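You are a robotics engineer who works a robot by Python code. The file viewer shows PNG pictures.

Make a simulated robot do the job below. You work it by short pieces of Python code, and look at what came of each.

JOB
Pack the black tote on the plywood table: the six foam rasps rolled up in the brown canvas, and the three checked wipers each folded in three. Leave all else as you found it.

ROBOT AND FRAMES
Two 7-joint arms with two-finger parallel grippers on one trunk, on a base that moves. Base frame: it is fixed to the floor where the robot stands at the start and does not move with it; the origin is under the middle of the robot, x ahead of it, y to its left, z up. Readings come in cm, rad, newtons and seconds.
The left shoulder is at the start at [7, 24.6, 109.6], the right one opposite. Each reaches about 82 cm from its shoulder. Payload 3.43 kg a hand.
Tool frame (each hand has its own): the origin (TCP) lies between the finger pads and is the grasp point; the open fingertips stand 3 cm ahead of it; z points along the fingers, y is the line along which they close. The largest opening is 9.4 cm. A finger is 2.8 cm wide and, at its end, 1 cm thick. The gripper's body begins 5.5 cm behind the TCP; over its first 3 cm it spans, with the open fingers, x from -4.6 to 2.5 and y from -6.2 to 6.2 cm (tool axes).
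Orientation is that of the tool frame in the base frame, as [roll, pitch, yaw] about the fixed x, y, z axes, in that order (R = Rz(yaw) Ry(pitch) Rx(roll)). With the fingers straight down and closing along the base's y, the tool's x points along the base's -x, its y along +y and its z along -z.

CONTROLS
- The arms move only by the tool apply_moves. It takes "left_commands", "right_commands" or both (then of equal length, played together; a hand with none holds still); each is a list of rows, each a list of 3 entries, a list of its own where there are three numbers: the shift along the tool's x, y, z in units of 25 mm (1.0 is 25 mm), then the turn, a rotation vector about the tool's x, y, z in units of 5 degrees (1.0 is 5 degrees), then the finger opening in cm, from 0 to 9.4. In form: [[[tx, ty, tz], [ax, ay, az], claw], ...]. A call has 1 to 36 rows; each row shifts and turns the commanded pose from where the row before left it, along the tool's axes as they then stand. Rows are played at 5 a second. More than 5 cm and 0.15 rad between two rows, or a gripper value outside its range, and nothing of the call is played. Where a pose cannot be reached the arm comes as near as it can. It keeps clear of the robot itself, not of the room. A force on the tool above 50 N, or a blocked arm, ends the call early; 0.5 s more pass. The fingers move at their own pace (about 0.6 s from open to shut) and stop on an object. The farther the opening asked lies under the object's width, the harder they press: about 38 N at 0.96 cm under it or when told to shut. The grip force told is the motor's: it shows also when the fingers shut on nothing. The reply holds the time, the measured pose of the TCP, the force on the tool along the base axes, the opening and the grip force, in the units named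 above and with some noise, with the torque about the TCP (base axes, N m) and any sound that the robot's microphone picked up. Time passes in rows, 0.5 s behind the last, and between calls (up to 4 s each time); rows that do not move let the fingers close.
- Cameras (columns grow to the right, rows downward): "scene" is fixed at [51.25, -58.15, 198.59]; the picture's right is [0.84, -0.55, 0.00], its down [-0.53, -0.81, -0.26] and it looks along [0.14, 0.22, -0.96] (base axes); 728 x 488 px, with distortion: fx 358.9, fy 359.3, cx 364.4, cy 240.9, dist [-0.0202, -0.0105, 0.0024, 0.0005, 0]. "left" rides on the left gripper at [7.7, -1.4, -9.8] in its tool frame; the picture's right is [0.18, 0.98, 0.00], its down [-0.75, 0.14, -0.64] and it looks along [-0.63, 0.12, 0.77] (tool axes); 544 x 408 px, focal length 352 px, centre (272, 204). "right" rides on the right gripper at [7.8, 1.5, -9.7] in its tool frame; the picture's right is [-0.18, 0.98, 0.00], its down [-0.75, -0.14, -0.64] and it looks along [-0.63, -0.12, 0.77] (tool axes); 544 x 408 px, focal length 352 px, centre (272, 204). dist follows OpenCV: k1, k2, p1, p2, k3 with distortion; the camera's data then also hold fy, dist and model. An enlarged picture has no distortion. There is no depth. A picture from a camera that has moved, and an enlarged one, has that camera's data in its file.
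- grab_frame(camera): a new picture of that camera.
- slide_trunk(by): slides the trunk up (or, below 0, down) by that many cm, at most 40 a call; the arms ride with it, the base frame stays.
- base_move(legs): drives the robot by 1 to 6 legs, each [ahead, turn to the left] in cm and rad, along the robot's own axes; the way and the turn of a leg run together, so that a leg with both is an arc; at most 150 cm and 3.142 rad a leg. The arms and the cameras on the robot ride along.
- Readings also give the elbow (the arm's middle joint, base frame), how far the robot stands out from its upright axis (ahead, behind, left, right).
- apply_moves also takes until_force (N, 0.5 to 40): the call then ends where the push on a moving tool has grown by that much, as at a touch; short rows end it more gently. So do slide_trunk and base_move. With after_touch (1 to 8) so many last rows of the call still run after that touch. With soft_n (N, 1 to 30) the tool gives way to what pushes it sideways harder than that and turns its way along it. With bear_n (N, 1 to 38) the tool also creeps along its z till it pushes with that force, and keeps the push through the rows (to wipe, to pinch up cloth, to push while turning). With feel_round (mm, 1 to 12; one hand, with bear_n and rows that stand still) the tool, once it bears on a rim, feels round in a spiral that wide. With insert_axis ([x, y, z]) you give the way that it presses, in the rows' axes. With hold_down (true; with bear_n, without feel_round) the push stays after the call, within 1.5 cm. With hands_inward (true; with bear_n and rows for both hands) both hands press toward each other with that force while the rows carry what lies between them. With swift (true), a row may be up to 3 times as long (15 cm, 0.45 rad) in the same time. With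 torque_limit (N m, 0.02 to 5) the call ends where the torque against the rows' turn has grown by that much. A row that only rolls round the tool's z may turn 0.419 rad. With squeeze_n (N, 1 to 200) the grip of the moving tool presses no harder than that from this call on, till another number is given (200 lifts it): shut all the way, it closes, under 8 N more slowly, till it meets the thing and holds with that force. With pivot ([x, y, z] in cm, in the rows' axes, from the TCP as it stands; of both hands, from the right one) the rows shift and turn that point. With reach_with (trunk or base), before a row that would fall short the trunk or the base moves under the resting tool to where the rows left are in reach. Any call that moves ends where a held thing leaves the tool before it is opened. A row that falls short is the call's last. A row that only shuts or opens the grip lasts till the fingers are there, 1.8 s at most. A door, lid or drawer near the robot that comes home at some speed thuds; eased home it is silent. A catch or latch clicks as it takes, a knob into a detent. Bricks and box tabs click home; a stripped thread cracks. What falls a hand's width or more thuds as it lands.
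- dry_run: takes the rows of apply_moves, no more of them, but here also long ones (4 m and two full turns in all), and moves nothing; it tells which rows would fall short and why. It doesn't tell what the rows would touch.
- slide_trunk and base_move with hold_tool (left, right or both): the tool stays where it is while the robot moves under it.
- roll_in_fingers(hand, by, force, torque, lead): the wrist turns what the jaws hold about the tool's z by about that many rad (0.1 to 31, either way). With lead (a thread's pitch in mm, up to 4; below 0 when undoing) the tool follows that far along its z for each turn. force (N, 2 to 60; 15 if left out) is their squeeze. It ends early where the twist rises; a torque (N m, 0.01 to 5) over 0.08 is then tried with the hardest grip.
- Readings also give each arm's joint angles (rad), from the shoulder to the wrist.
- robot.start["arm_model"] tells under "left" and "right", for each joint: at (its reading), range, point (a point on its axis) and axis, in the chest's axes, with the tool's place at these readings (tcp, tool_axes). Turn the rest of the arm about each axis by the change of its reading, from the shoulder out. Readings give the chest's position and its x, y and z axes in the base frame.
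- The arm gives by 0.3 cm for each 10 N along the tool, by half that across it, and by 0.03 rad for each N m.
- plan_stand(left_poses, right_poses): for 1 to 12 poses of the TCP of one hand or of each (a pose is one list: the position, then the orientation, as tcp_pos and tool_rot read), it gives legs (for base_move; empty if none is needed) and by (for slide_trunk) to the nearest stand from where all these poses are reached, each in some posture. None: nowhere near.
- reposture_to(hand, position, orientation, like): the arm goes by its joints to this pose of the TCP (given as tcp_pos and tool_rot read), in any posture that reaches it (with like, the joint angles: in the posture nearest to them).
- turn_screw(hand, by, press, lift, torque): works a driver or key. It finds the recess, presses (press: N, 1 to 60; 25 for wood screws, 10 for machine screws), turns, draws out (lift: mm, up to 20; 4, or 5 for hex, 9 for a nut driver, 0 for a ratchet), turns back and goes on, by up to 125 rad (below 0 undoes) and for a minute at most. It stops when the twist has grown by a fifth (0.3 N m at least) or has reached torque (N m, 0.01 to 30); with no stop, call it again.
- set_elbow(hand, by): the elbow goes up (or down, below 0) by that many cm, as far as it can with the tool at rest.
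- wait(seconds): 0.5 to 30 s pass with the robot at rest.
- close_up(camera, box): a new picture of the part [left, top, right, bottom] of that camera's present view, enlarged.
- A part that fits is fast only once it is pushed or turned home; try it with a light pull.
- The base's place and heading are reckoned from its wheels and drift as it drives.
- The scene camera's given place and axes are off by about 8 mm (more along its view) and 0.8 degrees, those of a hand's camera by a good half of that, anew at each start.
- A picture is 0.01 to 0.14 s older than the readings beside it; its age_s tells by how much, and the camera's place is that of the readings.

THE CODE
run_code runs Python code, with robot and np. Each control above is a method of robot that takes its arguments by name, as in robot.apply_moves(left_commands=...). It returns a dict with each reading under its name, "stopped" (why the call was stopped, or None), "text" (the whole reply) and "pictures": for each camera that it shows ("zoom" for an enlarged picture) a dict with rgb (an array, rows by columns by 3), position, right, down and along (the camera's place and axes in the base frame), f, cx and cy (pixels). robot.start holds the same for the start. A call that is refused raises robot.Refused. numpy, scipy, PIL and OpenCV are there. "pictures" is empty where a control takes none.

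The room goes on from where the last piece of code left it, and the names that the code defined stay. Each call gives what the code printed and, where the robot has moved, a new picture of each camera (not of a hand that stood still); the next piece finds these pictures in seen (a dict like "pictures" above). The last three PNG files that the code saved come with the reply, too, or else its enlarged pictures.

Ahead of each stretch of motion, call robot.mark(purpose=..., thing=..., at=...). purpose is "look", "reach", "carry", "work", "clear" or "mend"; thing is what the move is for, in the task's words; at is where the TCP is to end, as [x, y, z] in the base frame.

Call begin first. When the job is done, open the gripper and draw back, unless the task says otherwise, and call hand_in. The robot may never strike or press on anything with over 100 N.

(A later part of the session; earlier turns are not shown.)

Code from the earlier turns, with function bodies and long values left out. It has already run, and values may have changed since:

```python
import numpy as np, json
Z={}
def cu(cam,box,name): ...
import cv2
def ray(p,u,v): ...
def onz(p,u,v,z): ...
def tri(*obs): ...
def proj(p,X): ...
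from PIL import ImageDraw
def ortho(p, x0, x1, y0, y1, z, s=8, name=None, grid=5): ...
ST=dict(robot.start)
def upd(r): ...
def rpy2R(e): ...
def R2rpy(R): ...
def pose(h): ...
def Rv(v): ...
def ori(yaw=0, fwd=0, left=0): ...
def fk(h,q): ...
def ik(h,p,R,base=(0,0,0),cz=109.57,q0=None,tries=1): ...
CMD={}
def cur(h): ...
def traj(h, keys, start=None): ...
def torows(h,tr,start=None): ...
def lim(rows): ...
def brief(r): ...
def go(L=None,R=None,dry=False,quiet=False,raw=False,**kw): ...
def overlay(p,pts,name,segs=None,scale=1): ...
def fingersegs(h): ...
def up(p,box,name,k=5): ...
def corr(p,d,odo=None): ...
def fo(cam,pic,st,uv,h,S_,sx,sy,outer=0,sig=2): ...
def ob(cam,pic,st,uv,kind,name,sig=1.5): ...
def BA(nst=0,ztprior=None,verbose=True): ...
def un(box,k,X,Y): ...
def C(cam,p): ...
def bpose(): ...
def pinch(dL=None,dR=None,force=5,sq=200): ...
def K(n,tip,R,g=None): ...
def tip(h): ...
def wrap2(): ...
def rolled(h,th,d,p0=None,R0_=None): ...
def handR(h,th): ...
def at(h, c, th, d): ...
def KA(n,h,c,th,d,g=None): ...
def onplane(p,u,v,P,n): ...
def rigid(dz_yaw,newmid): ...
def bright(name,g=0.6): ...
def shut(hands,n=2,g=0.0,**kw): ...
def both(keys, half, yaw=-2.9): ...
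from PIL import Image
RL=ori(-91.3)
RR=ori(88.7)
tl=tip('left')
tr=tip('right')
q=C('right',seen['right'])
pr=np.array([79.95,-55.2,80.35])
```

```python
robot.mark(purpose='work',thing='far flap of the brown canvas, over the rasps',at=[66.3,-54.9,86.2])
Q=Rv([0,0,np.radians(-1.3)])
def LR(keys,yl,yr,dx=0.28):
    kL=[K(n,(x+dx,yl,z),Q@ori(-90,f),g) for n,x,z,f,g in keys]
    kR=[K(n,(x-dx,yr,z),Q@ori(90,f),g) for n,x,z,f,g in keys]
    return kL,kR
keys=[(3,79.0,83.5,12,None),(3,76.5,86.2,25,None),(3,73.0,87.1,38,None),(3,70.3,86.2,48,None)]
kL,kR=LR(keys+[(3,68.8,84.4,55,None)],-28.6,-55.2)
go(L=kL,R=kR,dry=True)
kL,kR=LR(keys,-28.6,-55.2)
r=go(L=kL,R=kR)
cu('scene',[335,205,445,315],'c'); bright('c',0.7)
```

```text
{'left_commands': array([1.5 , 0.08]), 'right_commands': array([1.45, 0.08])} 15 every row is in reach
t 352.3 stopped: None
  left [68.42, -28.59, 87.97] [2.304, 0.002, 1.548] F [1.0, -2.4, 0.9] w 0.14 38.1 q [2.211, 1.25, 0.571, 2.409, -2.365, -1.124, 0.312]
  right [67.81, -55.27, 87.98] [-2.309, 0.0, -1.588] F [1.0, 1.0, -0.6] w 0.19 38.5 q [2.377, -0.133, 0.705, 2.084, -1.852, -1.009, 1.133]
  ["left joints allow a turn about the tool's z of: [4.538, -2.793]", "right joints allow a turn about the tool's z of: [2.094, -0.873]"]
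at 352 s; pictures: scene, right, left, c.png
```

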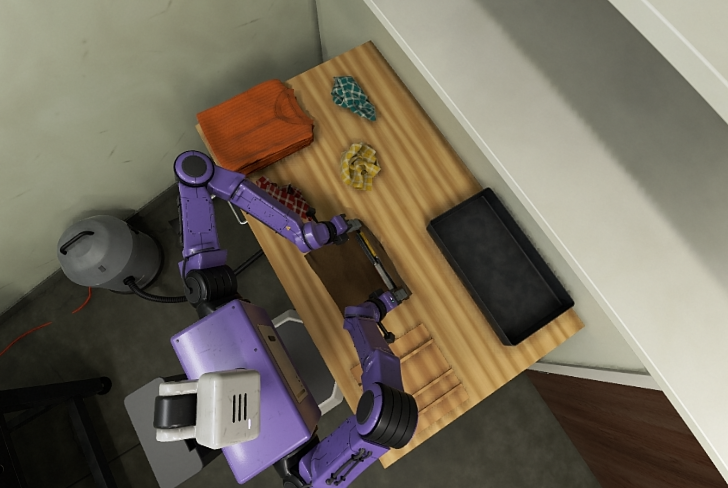

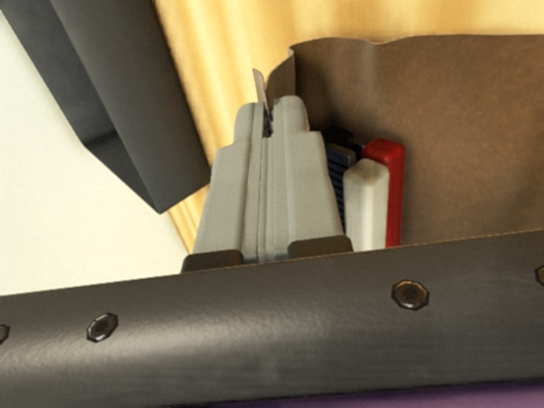

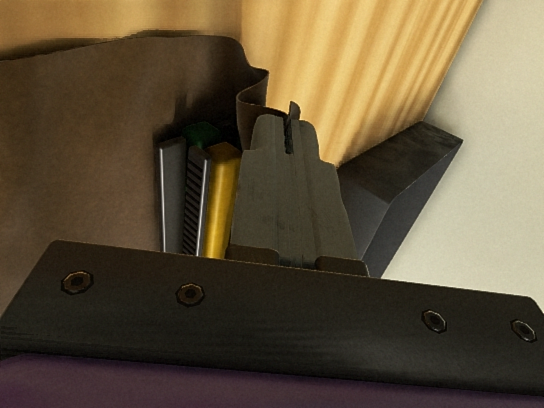

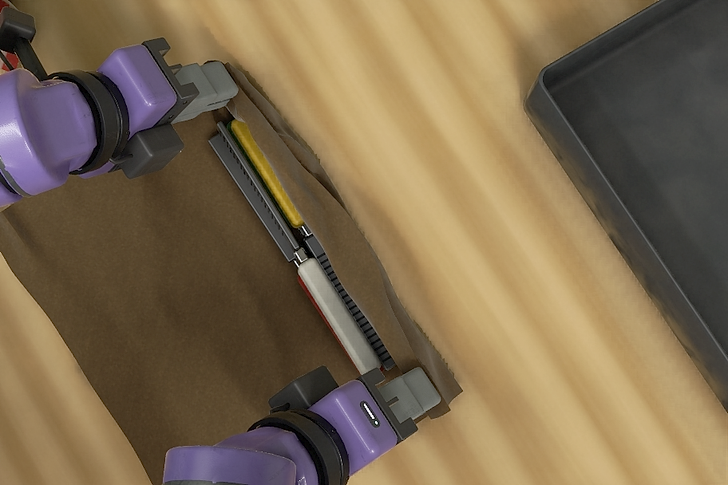

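```python
def side(p,y,x0,x1,z0,z1,s=45,name=None):
    H=int((z1-z0)*s); W=int((x1-x0)*s)
    xs=x0+(np.arange(W)+.5)/s; zs=z1-(np.arange(H)+.5)/s
    X=np.stack([np.repeat(xs[None],H,0),np.full((H,W),y),np.repeat(zs[:,None],W,1)],-1)
    uv=proj(p,X).astype(np.float32)
    im=cv2.remap(p['rgb'],uv[...,0],uv[...,1],cv2.INTER_CUBIC)
    im=(255*(im/255.)**0.7).astype(np.uint8)
    I=Image.fromarray(im); D=ImageDraw.Draw(I,'RGBA')
    for x in np.arange(np.ceil(x0),x1):
        D.line([((x-x0)*s,0),((x-x0)*s,H)],fill=(0,255,255,60)); D.text(((x-x0)*s+2,2),'%g'%x,fill=(255,255,255))
    for z in np.arange(np.ceil(z0),z1):
        D.line([(0,(z1-z)*s),(W,(z1-z)*s)],fill=(0,255,255,60)); D.text((2,(z1-z)*s-10),'%g'%z,fill=(255,255,255))
    if name: I.save(name+'.png')
    return I
a=side(C('left',seen['left']),-26.6,62,80,79,89); b=side(C('right',seen['right']),-57.0,62,80,79,89)
Image.fromarray(np.vstack([np.array(a),np.array(b)])).save('o.png')
q=C('scene',Z['c']); ortho(q,62,80,-59,-24,83.6,s=25,name='o2',grid=2); bright('o2',0.6)
```

```text
at 352 s; pictures: o.png, o2.png
```

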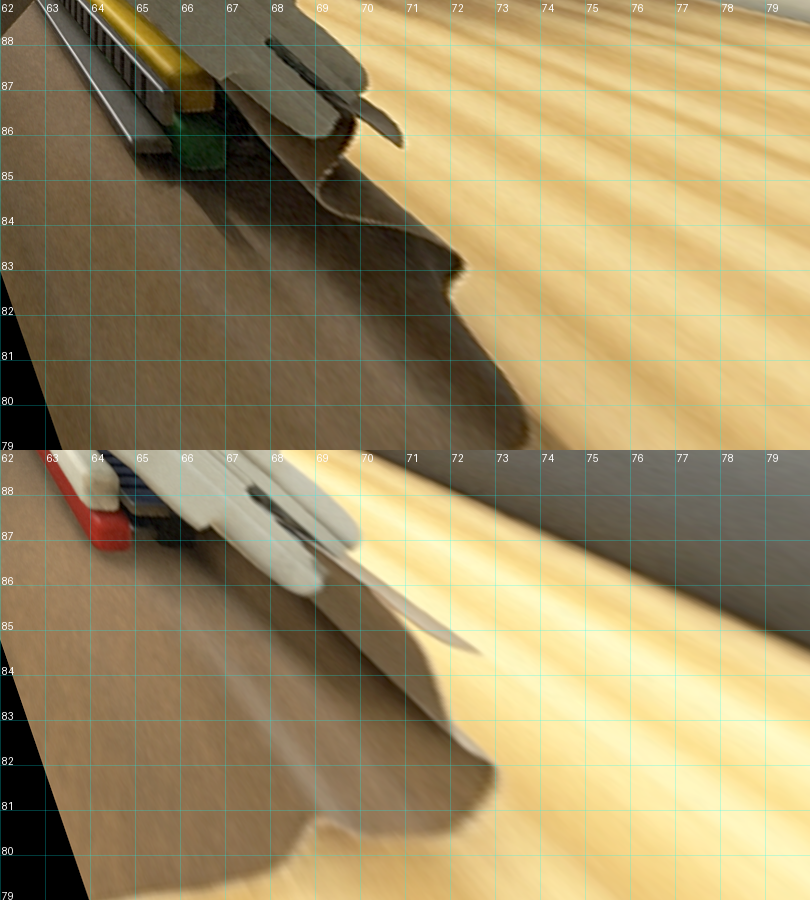

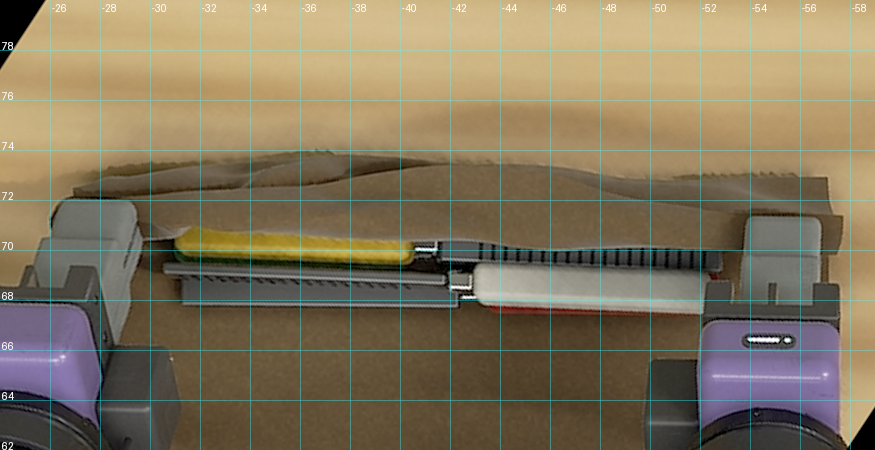

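```python
kL=[K(3,(68.6,-28.5,85.0),Q@ori(-90,53)),K(2,(67.6,-28.5,83.7),Q@ori(-90,56))]
kR=[K(3,(68.5,-55.2,85.0),Q@ori(90,53)),K(2,(67.7,-55.2,83.7),Q@ori(90,56))]
r=go(L=kL,R=kR)
q=C('scene',cu('scene',[335,205,445,315],'c')); ortho(q,62,80,-59,-24,83.6,s=25,name='o2',grid=2); bright('o2',0.6)
```

```text
t 354.7 stopped: None
  left [65.17, -28.41, 85.09] [2.166, 0.002, 1.548] F [1.8, -1.8, 1.4] w 0.14 37.9 q [2.049, 1.332, 0.501, 2.489, -2.789, -1.213, 0.534]
  right [65.25, -55.35, 85.15] [-2.168, 0.0, -1.59] F [1.2, 1.3, -0.1] w 0.19 37.9 q [2.243, -0.195, 0.705, 2.14, -1.95, -1.335, 1.45]
  ["left joints allow a turn about the tool's z of: [4.014, -2.618]", "right joints allow a turn about the tool's z of: [2.793, -0.524]"]
at 355 s; pictures: scene, right, left, c.png, o2.png
```

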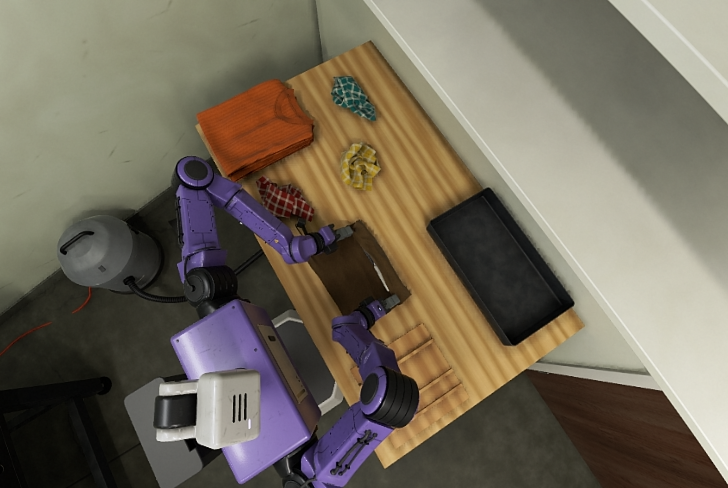

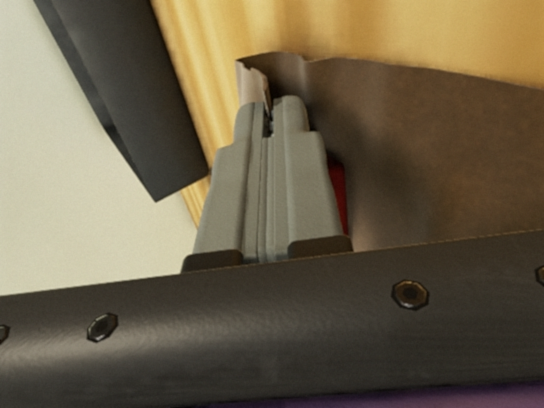

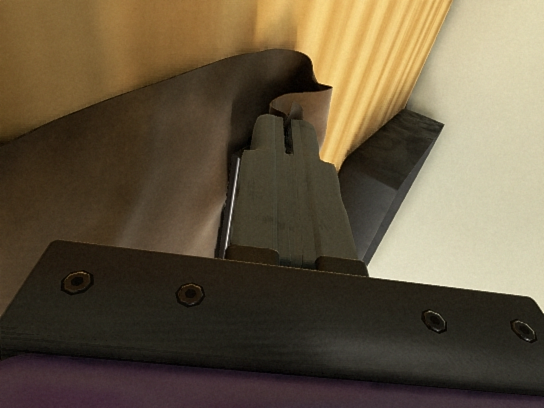

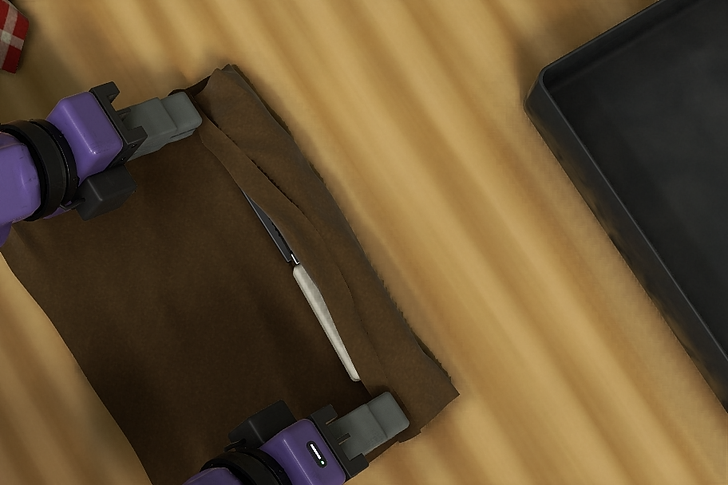

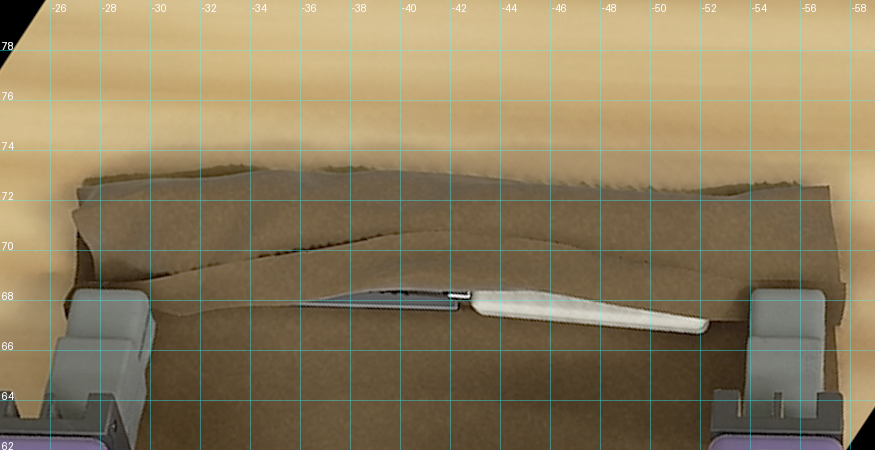

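```python
q=C('scene',cu('scene',[290,200,440,350],'c')); ortho(q,44,78,-62,-22,80.15,s=22,name='o2',grid=2); bright('o2',0.6)
tl=tip('left'); tr=tip('right')
kL=[K(3,tl,Q@ori(-90,56),2.0),K(2,tl+[-1.6,0.5,0.6],Q@ori(-90,50),2.0),K(4,(61,-28.3,86),Q@ori(-90,24),2.7),K(4,(53.5,-28.8,85.3),Q@ori(-90,0),2.7)]
kR=[K(3,tr,Q@ori(90,56),2.0),K(2,tr+[-1.6,-0.5,0.6],Q@ori(90,50),2.0),K(4,(61,-55.6,86),Q@ori(90,24),2.7),K(4,(54,-55.2,85.3),Q@ori(90,0),2.7)]
go(L=kL,R=kR,dry=True)
```

```text
{'left_commands': array([1.95, 0.11]), 'right_commands': array([1.79, 0.11])} 13 left hand would fall short: row 5, 6, 7, 8, 9, 10, 11 (row 5: joint 4 at its end (1 is at the shoulder); short by 0.7 cm and 0.035 rad; another posture of the arm reaches the last pose; with reach_with the robot looks for a place from which the rows are in reach)
at 360 s; pictures: scene, c.png, o2.png
```

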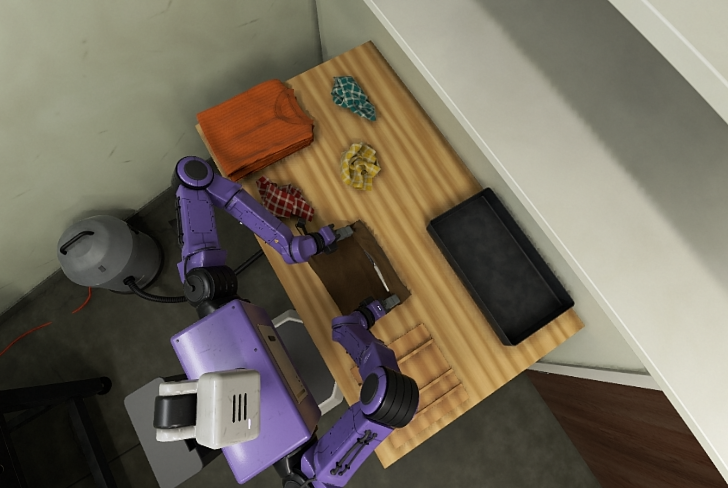

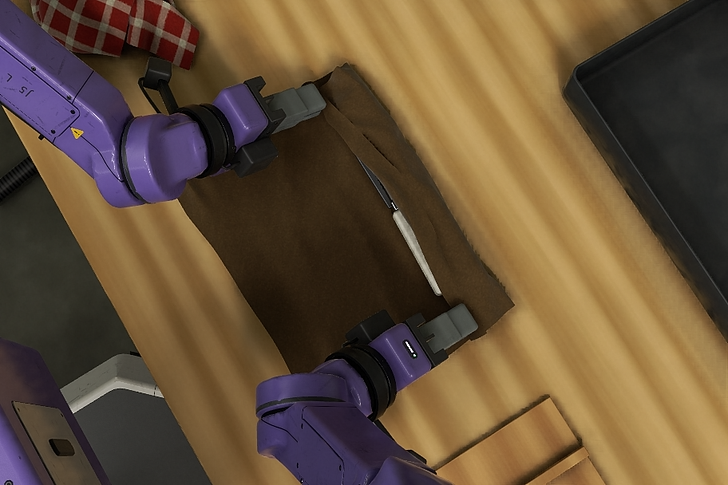

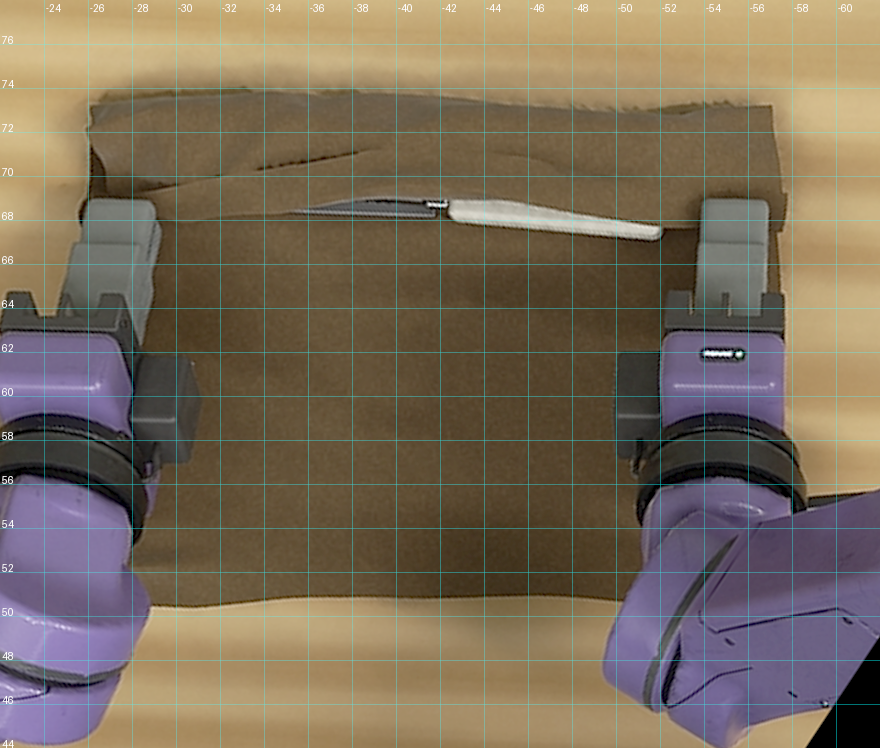

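```python
kL=[K(3,tl,Q@ori(-90,56),2.0),K(2,tl+[-0.9,0.6,0.3],Q@ori(-90,46),2.0),K(3,(64.0,-28.0,85.3),Q@ori(-90,27),2.7),K(4,(54.3,-28.4,84.0),Q@ori(-90,0),2.7)]
kR=[K(3,tr,Q@ori(90,56),2.0),K(2,tr+[-0.9,-0.6,0.3],Q@ori(90,46),2.0),K(3,(64.0,-55.9,85.3),Q@ori(90,27),2.7),K(4,(53.6,-55.2,84.0),Q@ori(90,0),2.7)]
go(L=kL,R=kR,dry=True)
k2L,k2R=LR([(2,52.3,80.1,0,0),(3,55,87,-3,0),(3,62,93,-5,0),(3,70,93,-8,0),(3,75.5,87,-10,0),(3,76,81.5,-12,0)],-28.6,-55.0,dx=0)
go(L=kL+k2L,R=kR+k2R,dry=True)
```

```text
{'left_commands': array([2.63, 0.12]), 'right_commands': array([2.86, 0.12])} 12 every row is in reach
{'left_commands': array([3.51, 0.12]), 'right_commands': array([3.51, 0.12])} 29 every row is in reach
at 361 s; pictures: scene
```

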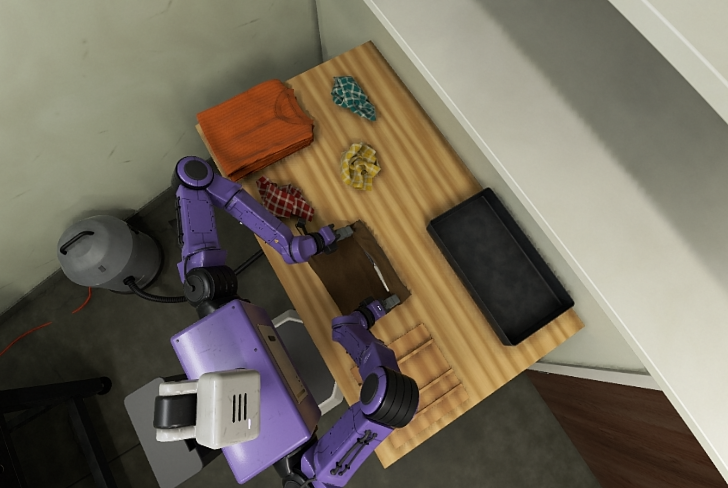

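```python
robot.mark(purpose='reach',thing='near edge of the brown canvas',at=[53.6,-55.2,87.0])
r=go(L=kL,R=kR,squeeze_n=200)
A1={h:C(h,robot.grab_frame(camera=h)['pictures'][h]) for h in('left','right')}
a=ortho(A1['left'],46,62,-39,-23,80.15,s=32,grid=1); b=ortho(A1['right'],46,62,-61,-45,80.15,s=32,grid=1)
Image.fromarray(np.hstack([np.array(a),np.array(b)])).save('o.png')
q=C('scene',cu('scene',[335,205,445,315],'c')); ortho(q,62,80,-59,-24,83.6,s=25,name='o2',grid=2); bright('o2',0.6)
```

```text
t 364.5 stopped: None
  left [54.36, -28.41, 86.77] [3.14, 0.005, 1.55] F [-0.1, -0.5, 0.8] w 2.65 0.1 q [2.459, 1.267, 0.506, 2.449, -1.134, -1.496, -0.084]
  right [53.6, -55.44, 86.95] [3.136, 0.002, -1.594] F [0.3, -0.1, -0.1] w 2.69 0.1 q [2.222, 0.216, 0.946, 2.133, -0.878, -1.054, 0.276]
  ["left joints allow a turn about the tool's z of: [2.967, -5.061]", "right joints allow a turn about the tool's z of: [2.967, -3.665]"]
at 365 s; pictures: scene, right, left, o.png, c.png, o2.png
```

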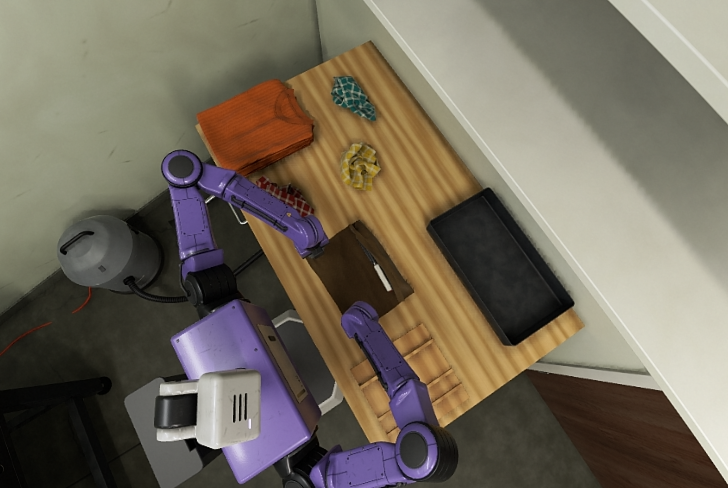

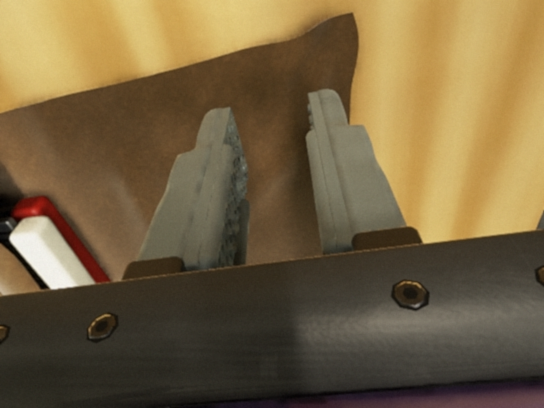

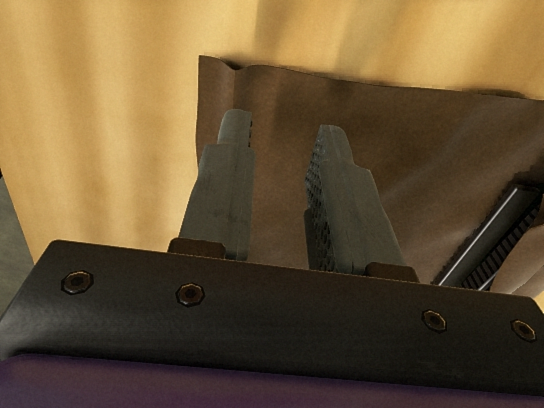

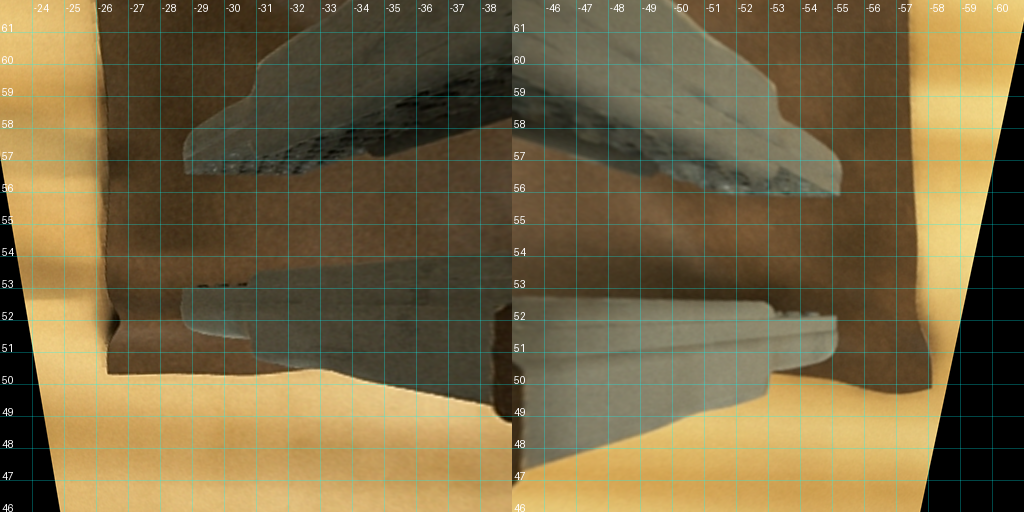

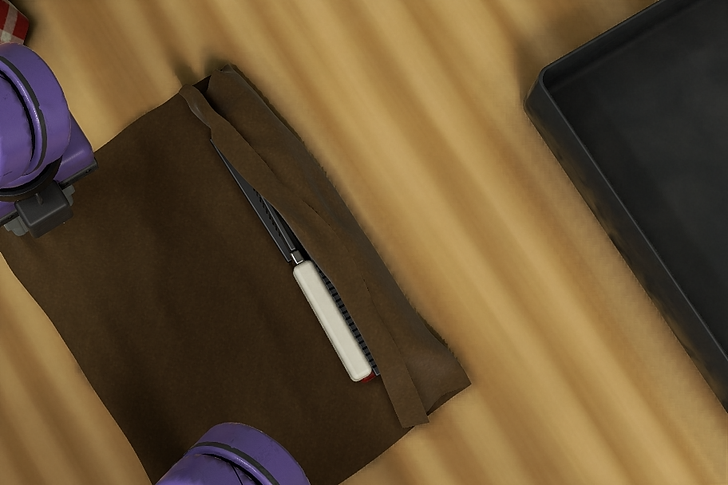

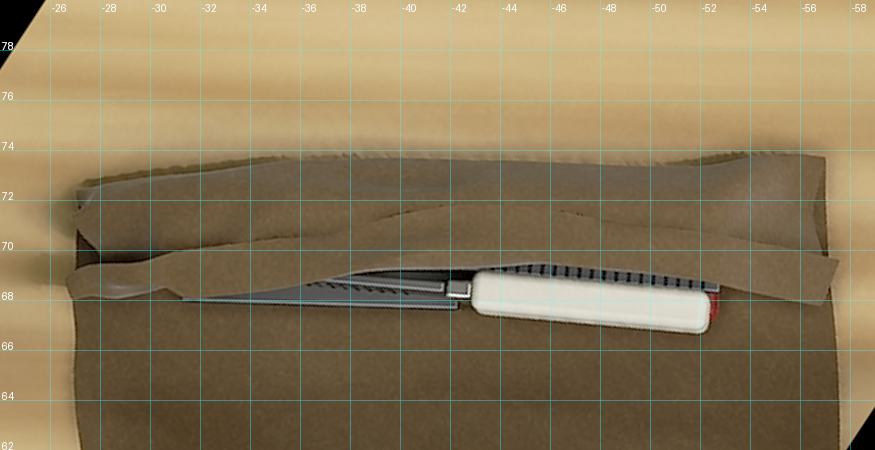

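```python
pl=np.array([52.25,-28.45,80.25]); pr=np.array([52.05,-55.45,80.3])
kL=[K(2,pl+[0.3,0,1.3],RL,2.7),K(2,pl,RL,2.7)]; kR=[K(2,pr+[0.1,0,1.3],RR,2.7),K(2,pr,RR,2.7)]
go(L=kL,R=kR,dry=True)
r=go(L=kL,R=kR,quiet=True)
r=upd(robot.apply_moves(left_commands=[[[0,0,0],[0,0,0],2.7]]*5,right_commands=[[[0,0,0],[0,0,0],2.7]]*5,bear_n=6)); CMD.clear()
print(tip('left'),tip('right'),ST['left_ft_force'],ST['right_ft_force'],r['stopped'])
if ST['left_ft_force'][2]>3 and ST['right_ft_force'][2]>3:
    shut(['left','right'],n=2)
```

```text
{'left_commands': array([1.53, 0.  ]), 'right_commands': array([1.43, 0.  ])} 4 every row is in reach
[ 52.33 -28.49  80.13] [ 52.   -55.56  80.14] [0.6, 0.0, 5.4] [0.1, -0.7, 6.3] None
[('left', 0.19, 37.8, [0.5, 0.2, 7.1]), ('right', 0.19, 25.0, [-0.9, 2.1, 7.2])] None
at 369 s; pictures: scene, right, left
```

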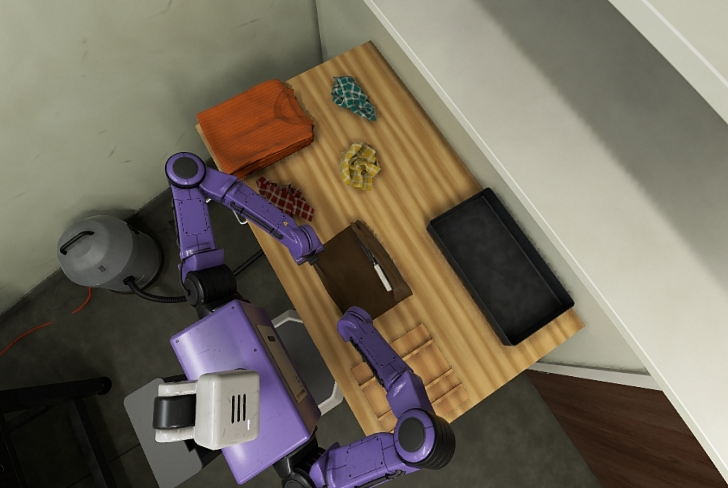

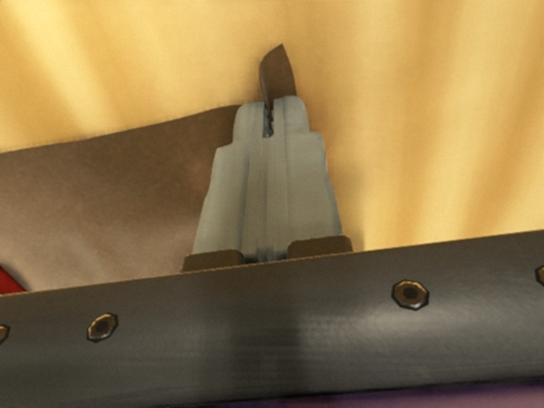

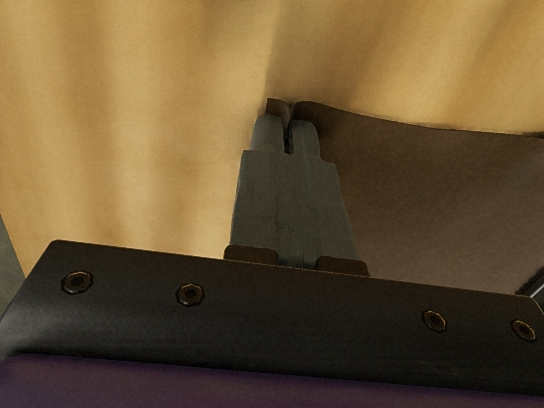

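```python
robot.mark(purpose='work',thing='near flap of the brown canvas, round the rasps',at=[77.5,-55.4,84.2])
keys=[(2,53.6,84.3,0,None),(3,57,89.5,-2,None),(3,62.3,93.1,-4,None),(3,68.5,94.1,-6,None),(3,74.6,91.3,-9,None),(3,77.6,86.4,-12,None)]
kL,kR=LR(keys+[(2,77.8,83.2,-13,None),(2,76.9,81.0,-14,None)],-28.35,-55.55,dx=0.25)
go(L=kL,R=kR,dry=True)
kL,kR=LR(keys,-28.35,-55.55,dx=0.25)
r=go(L=kL,R=kR)
q=C('scene',cu('scene',[335,205,445,315],'c')); ortho(q,60,84,-59,-24,83.6,s=25,name='o2',grid=2); bright('o2',0.6)
```

```text
{'left_commands': array([2.49, 0.02]), 'right_commands': array([2.49, 0.02])} 21 every row is in reach
t 373.0 stopped: None
  left [78.58, -28.32, 89.06] [-2.925, 0.002, 1.55] F [-0.6, -1.5, 1.1] w 0.19 38.0 q [1.951, 0.527, 0.817, 1.182, -0.415, -1.705, -0.641]
  right [77.96, -55.51, 89.09] [2.93, -0.003, -1.59] F [0.2, 1.2, 0.0] w 0.19 24.4 q [1.777, -0.059, 0.995, 0.782, -0.295, -1.805, -0.321]
  ["left joints allow a turn about the tool's z of: [3.142, -4.363]", "right joints allow a turn about the tool's z of: [3.665, -2.967]"]
at 373 s; pictures: scene, right, left, c.png, o2.png
```

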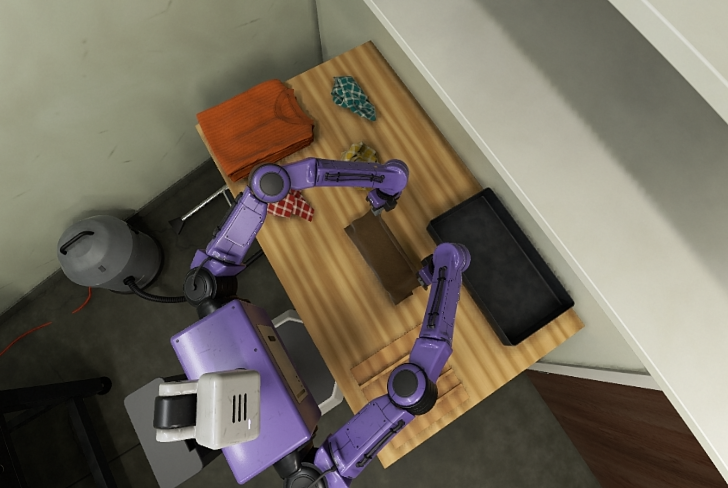

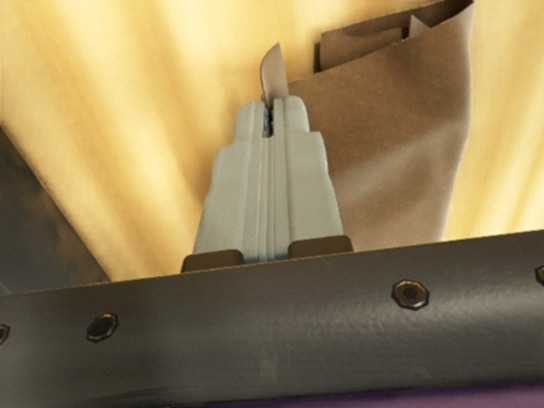

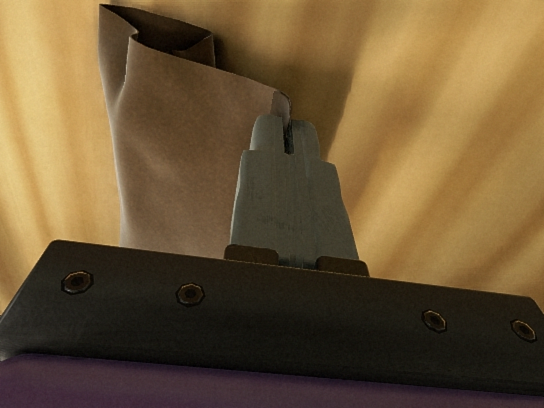

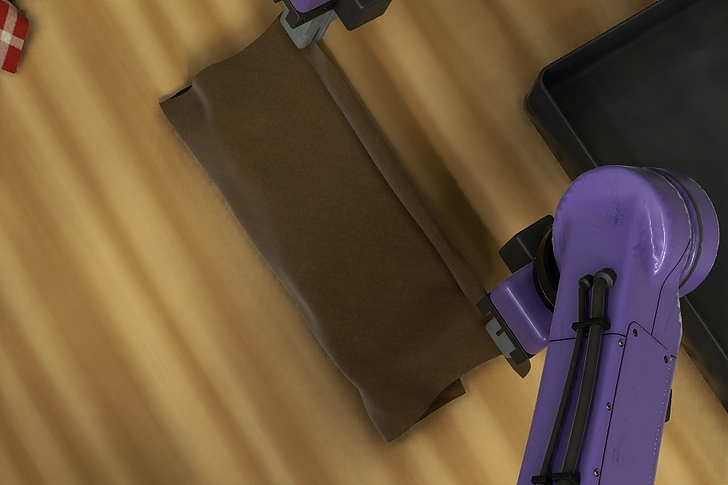

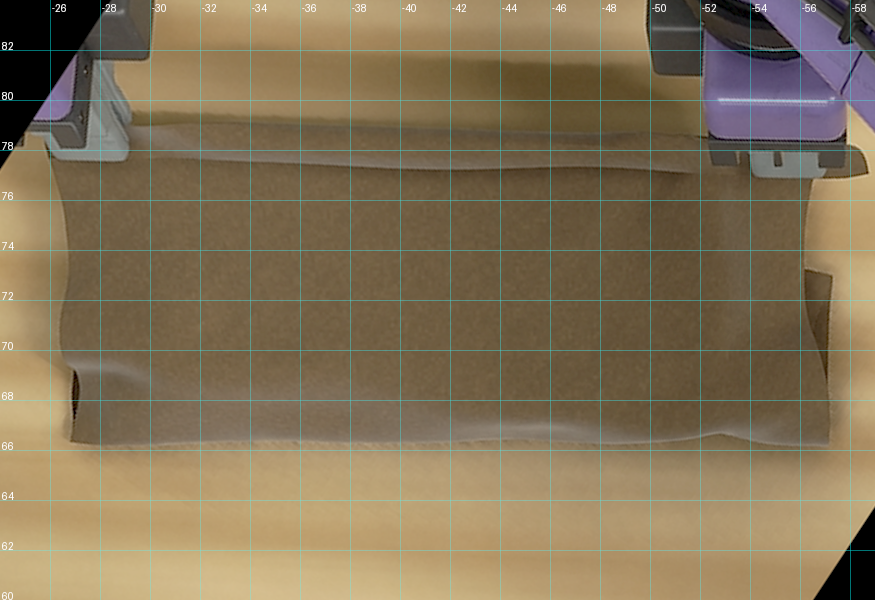

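```python
kL,kR=LR([(3,78.3,83.4,-13,None),(3,77.2,80.9,-10,None)],-28.35,-55.55,dx=0.25)
r=go(L=kL,R=kR)
q=C('scene',cu('scene',[335,205,445,315],'c')); ortho(q,60,84,-59,-24,82,s=25,name='o2',grid=2); bright('o2',0.6)
```

```text
t 374.8 stopped: None
  left [78.05, -28.33, 83.52] [-2.964, 0.004, 1.55] F [-0.6, -1.6, 1.2] w 0.19 37.9 q [1.868, 0.553, 0.819, 1.236, -0.56, -1.529, -0.677]
  right [77.51, -55.52, 83.62] [2.969, -0.007, -1.588] F [0.4, 1.6, 0.9] w 0.19 24.2 q [1.724, -0.051, 0.937, 0.852, -0.408, -1.614, -0.377]
  ["left joints allow a turn about the tool's z of: [2.618, -4.363]", "right joints allow a turn about the tool's z of: [3.665, -2.793]"]
at 375 s; pictures: scene, right, left, c.png, o2.png
```

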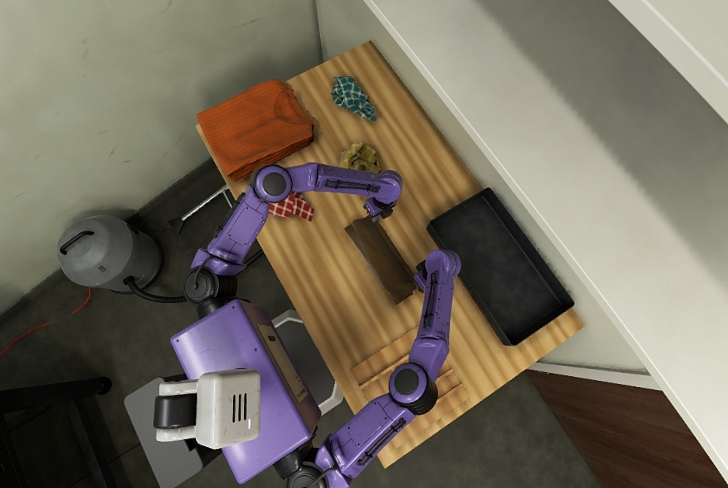

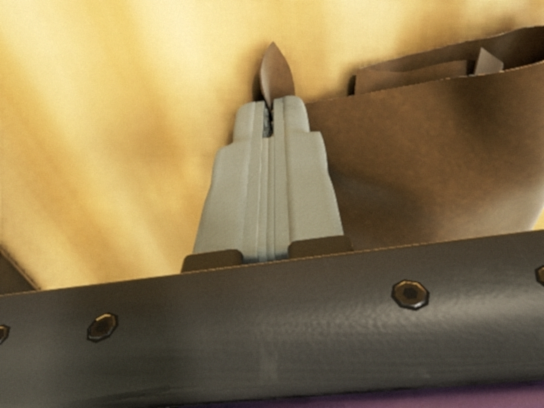

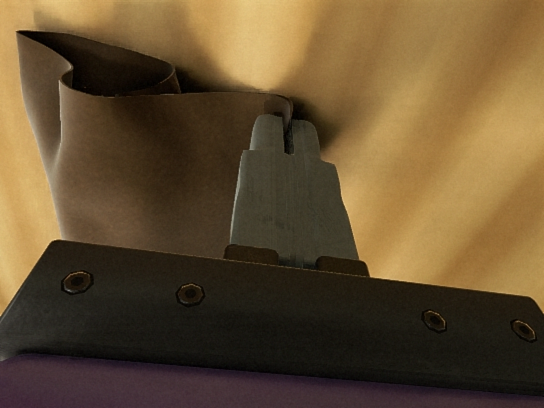

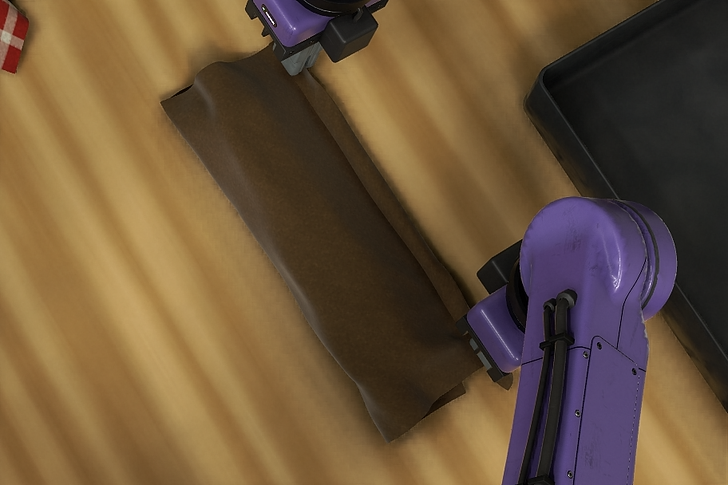

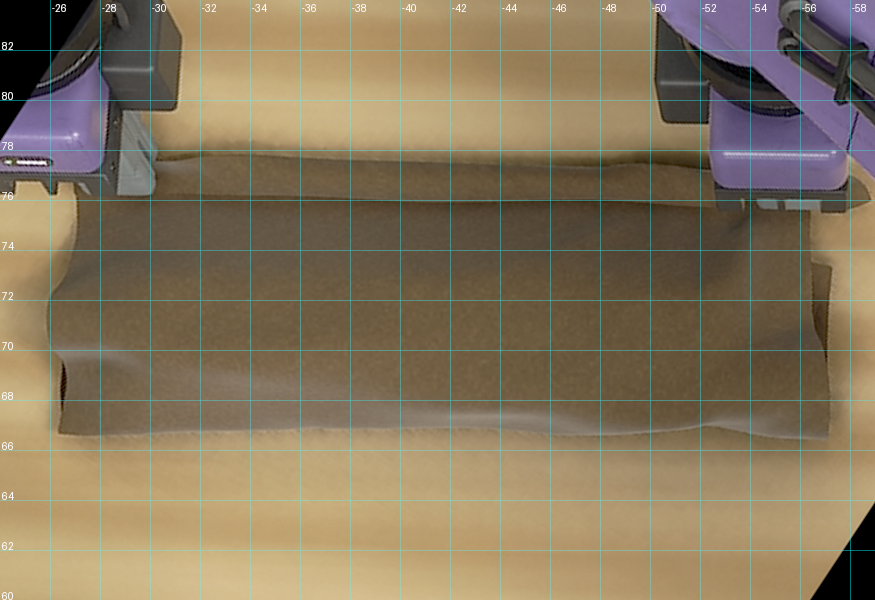

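```python
robot.mark(purpose='reach',thing='ends of the canvas roll',at=[70.6,-55.2,89.5])
tl=tip('left'); tr=tip('right')
kL=[K(3,tl+[0,0,0.3],Q@ori(-90,-10),2.0),K(2,tl+[0.8,0.3,3.0],Q@ori(-90,-7),2.4),K(2,(75.5,-27.5,86.5),Q@ori(-90,-3),6),K(3,(70.9,-27.8,86.5),RL,9.4)]
kR=[K(3,tr+[0,0,0.3],Q@ori(90,-10),2.0),K(2,tr+[0.8,-0.3,3.0],Q@ori(90,-7),2.4),K(2,(75,-55.6,86.5),Q@ori(90,-3),6),K(3,(70.4,-55.2,86.5),RR,9.4)]
r=go(L=kL,R=kR)
q=C('scene',cu('scene',[335,205,445,315],'c')); ortho(q,60,84,-59,-24,82,s=25,name='o2',grid=2); bright('o2',0.6)
```

```text
t 377.7 stopped: None
  left [71.0, -27.74, 89.25] [-3.136, 0.003, 1.55] F [0.1, -0.8, 0.9] w 9.4 0.0 q [2.208, 0.84, 0.724, 1.799, -0.82, -1.384, -0.468]
  right [70.41, -55.16, 89.23] [-3.138, -0.004, -1.59] F [0.7, 0.1, -0.1] w 9.4 0.1 q [2.058, 0.141, 0.929, 1.511, -0.632, -1.304, -0.14]
  ["left joints allow a turn about the tool's z of: [2.793, -4.712]", "right joints allow a turn about the tool's z of: [2.793, -3.316]"]
at 378 s; pictures: scene, right, left, c.png, o2.png
```

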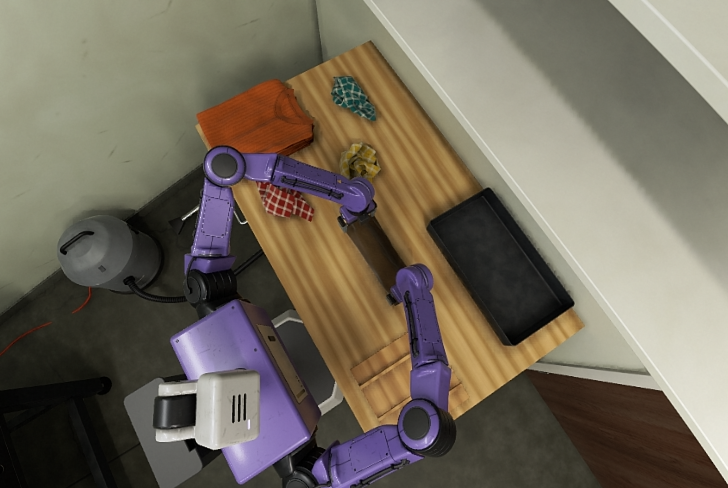

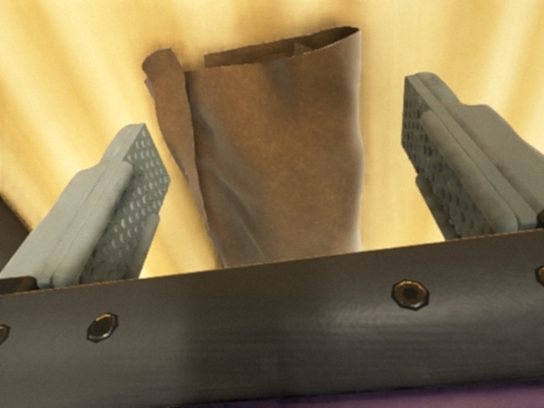

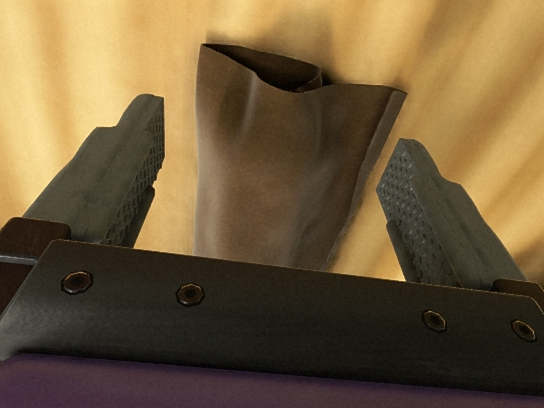

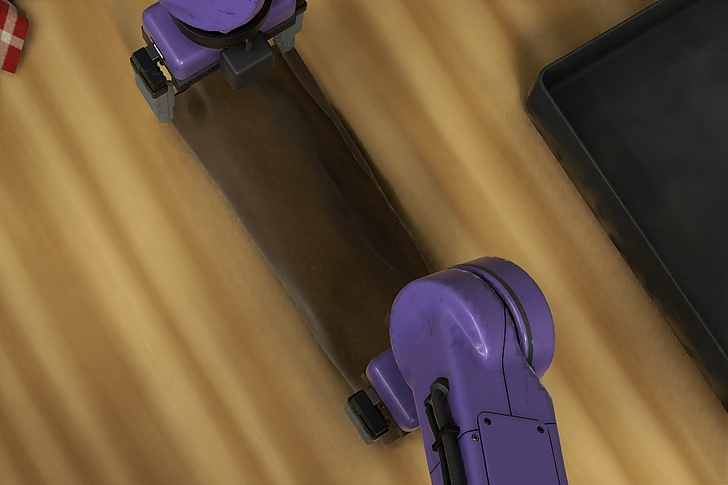

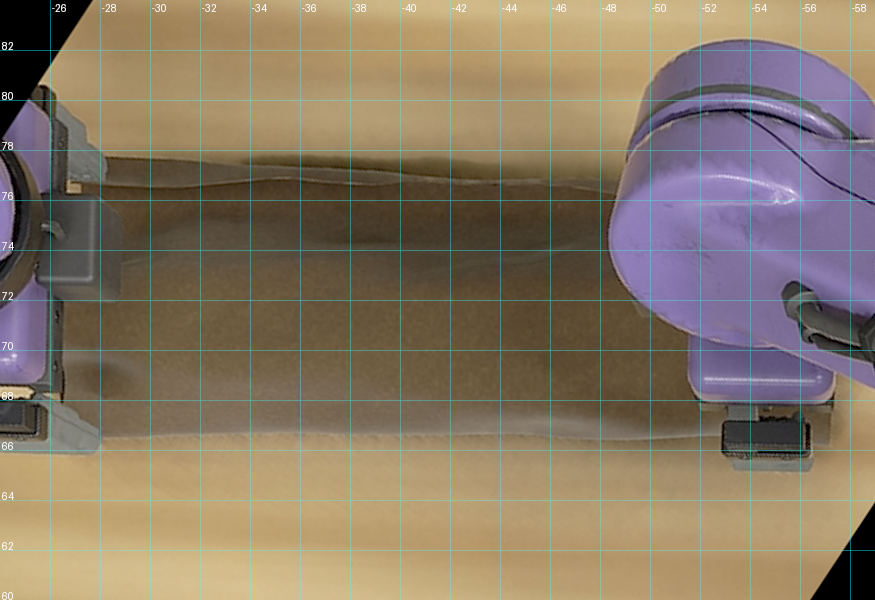

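```python
A0={h:C(h,seen[h]) for h in('left','right')}
robot.mark(purpose='reach',thing='ends of the canvas roll, with the tote in reach',at=[70.4,-55.2,89.3])
r=upd(robot.base_move(legs=[[16.9,0]],hold_tool='both')); CMD.clear(); print(r['text'])
A1={h:C(h,robot.grab_frame(camera=h)['pictures'][h]) for h in('left','right')}
ims=[]
for A in(A0,A1):
    a=ortho(A['left'],63,81,-41,-23,80.5,s=28,grid=1); b=ortho(A['right'],63,81,-61,-43,80.5,s=28,grid=1)
    ims.append(np.hstack([np.array(a),np.array(b)]))
Image.fromarray(np.vstack(ims)).save('o.png'); bright('o',0.7)
```

```text
time: 381.6
left_tcp_pos: [70.85, -27.72, 89.24]
left_tool_rot: [-3.135, 0.004, 1.548]
left_ft_force: [0.1, -0.6, 0.6]
left_wrist_torque: [0.07, -0.01, 0.0]
left_gripper_width: 9.4
left_gripper_force: 0.1
left_joint angles: [2.623, 1.333, 0.435, 2.461, -1.026, -1.614, -0.096]
left_elbow: [51.2, -1.4, 115.4]
right_tcp_pos: [70.26, -55.17, 89.24]
right_tool_rot: [-3.138, -0.003, -1.592]
right_ft_force: [0.6, 0.1, -0.2]
right_wrist_torque: [-0.02, 0.12, 0.0]
right_gripper_width: 9.4
right_gripper_force: 0.0
right_joint angles: [2.302, 0.192, 0.962, 2.126, -0.773, -1.061, 0.234]
right_elbow: [65.6, -82.0, 127.8]
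trunk travel left (down, up): [-67.8, 16.2]
robot x, y, heading: [36.72, -53.2, -0.023]
stands out: [40.0, 27.0, 60.0, 35.0]
chest position: [36.68, -53.55, 109.77]
chest axes: [[0.9997, -0.0245, -0.0005], [0.0245, 0.9997, -0.0001], [0.0005, 0.0001, 1.0]]
at 382 s; pictures: scene, o.png
```

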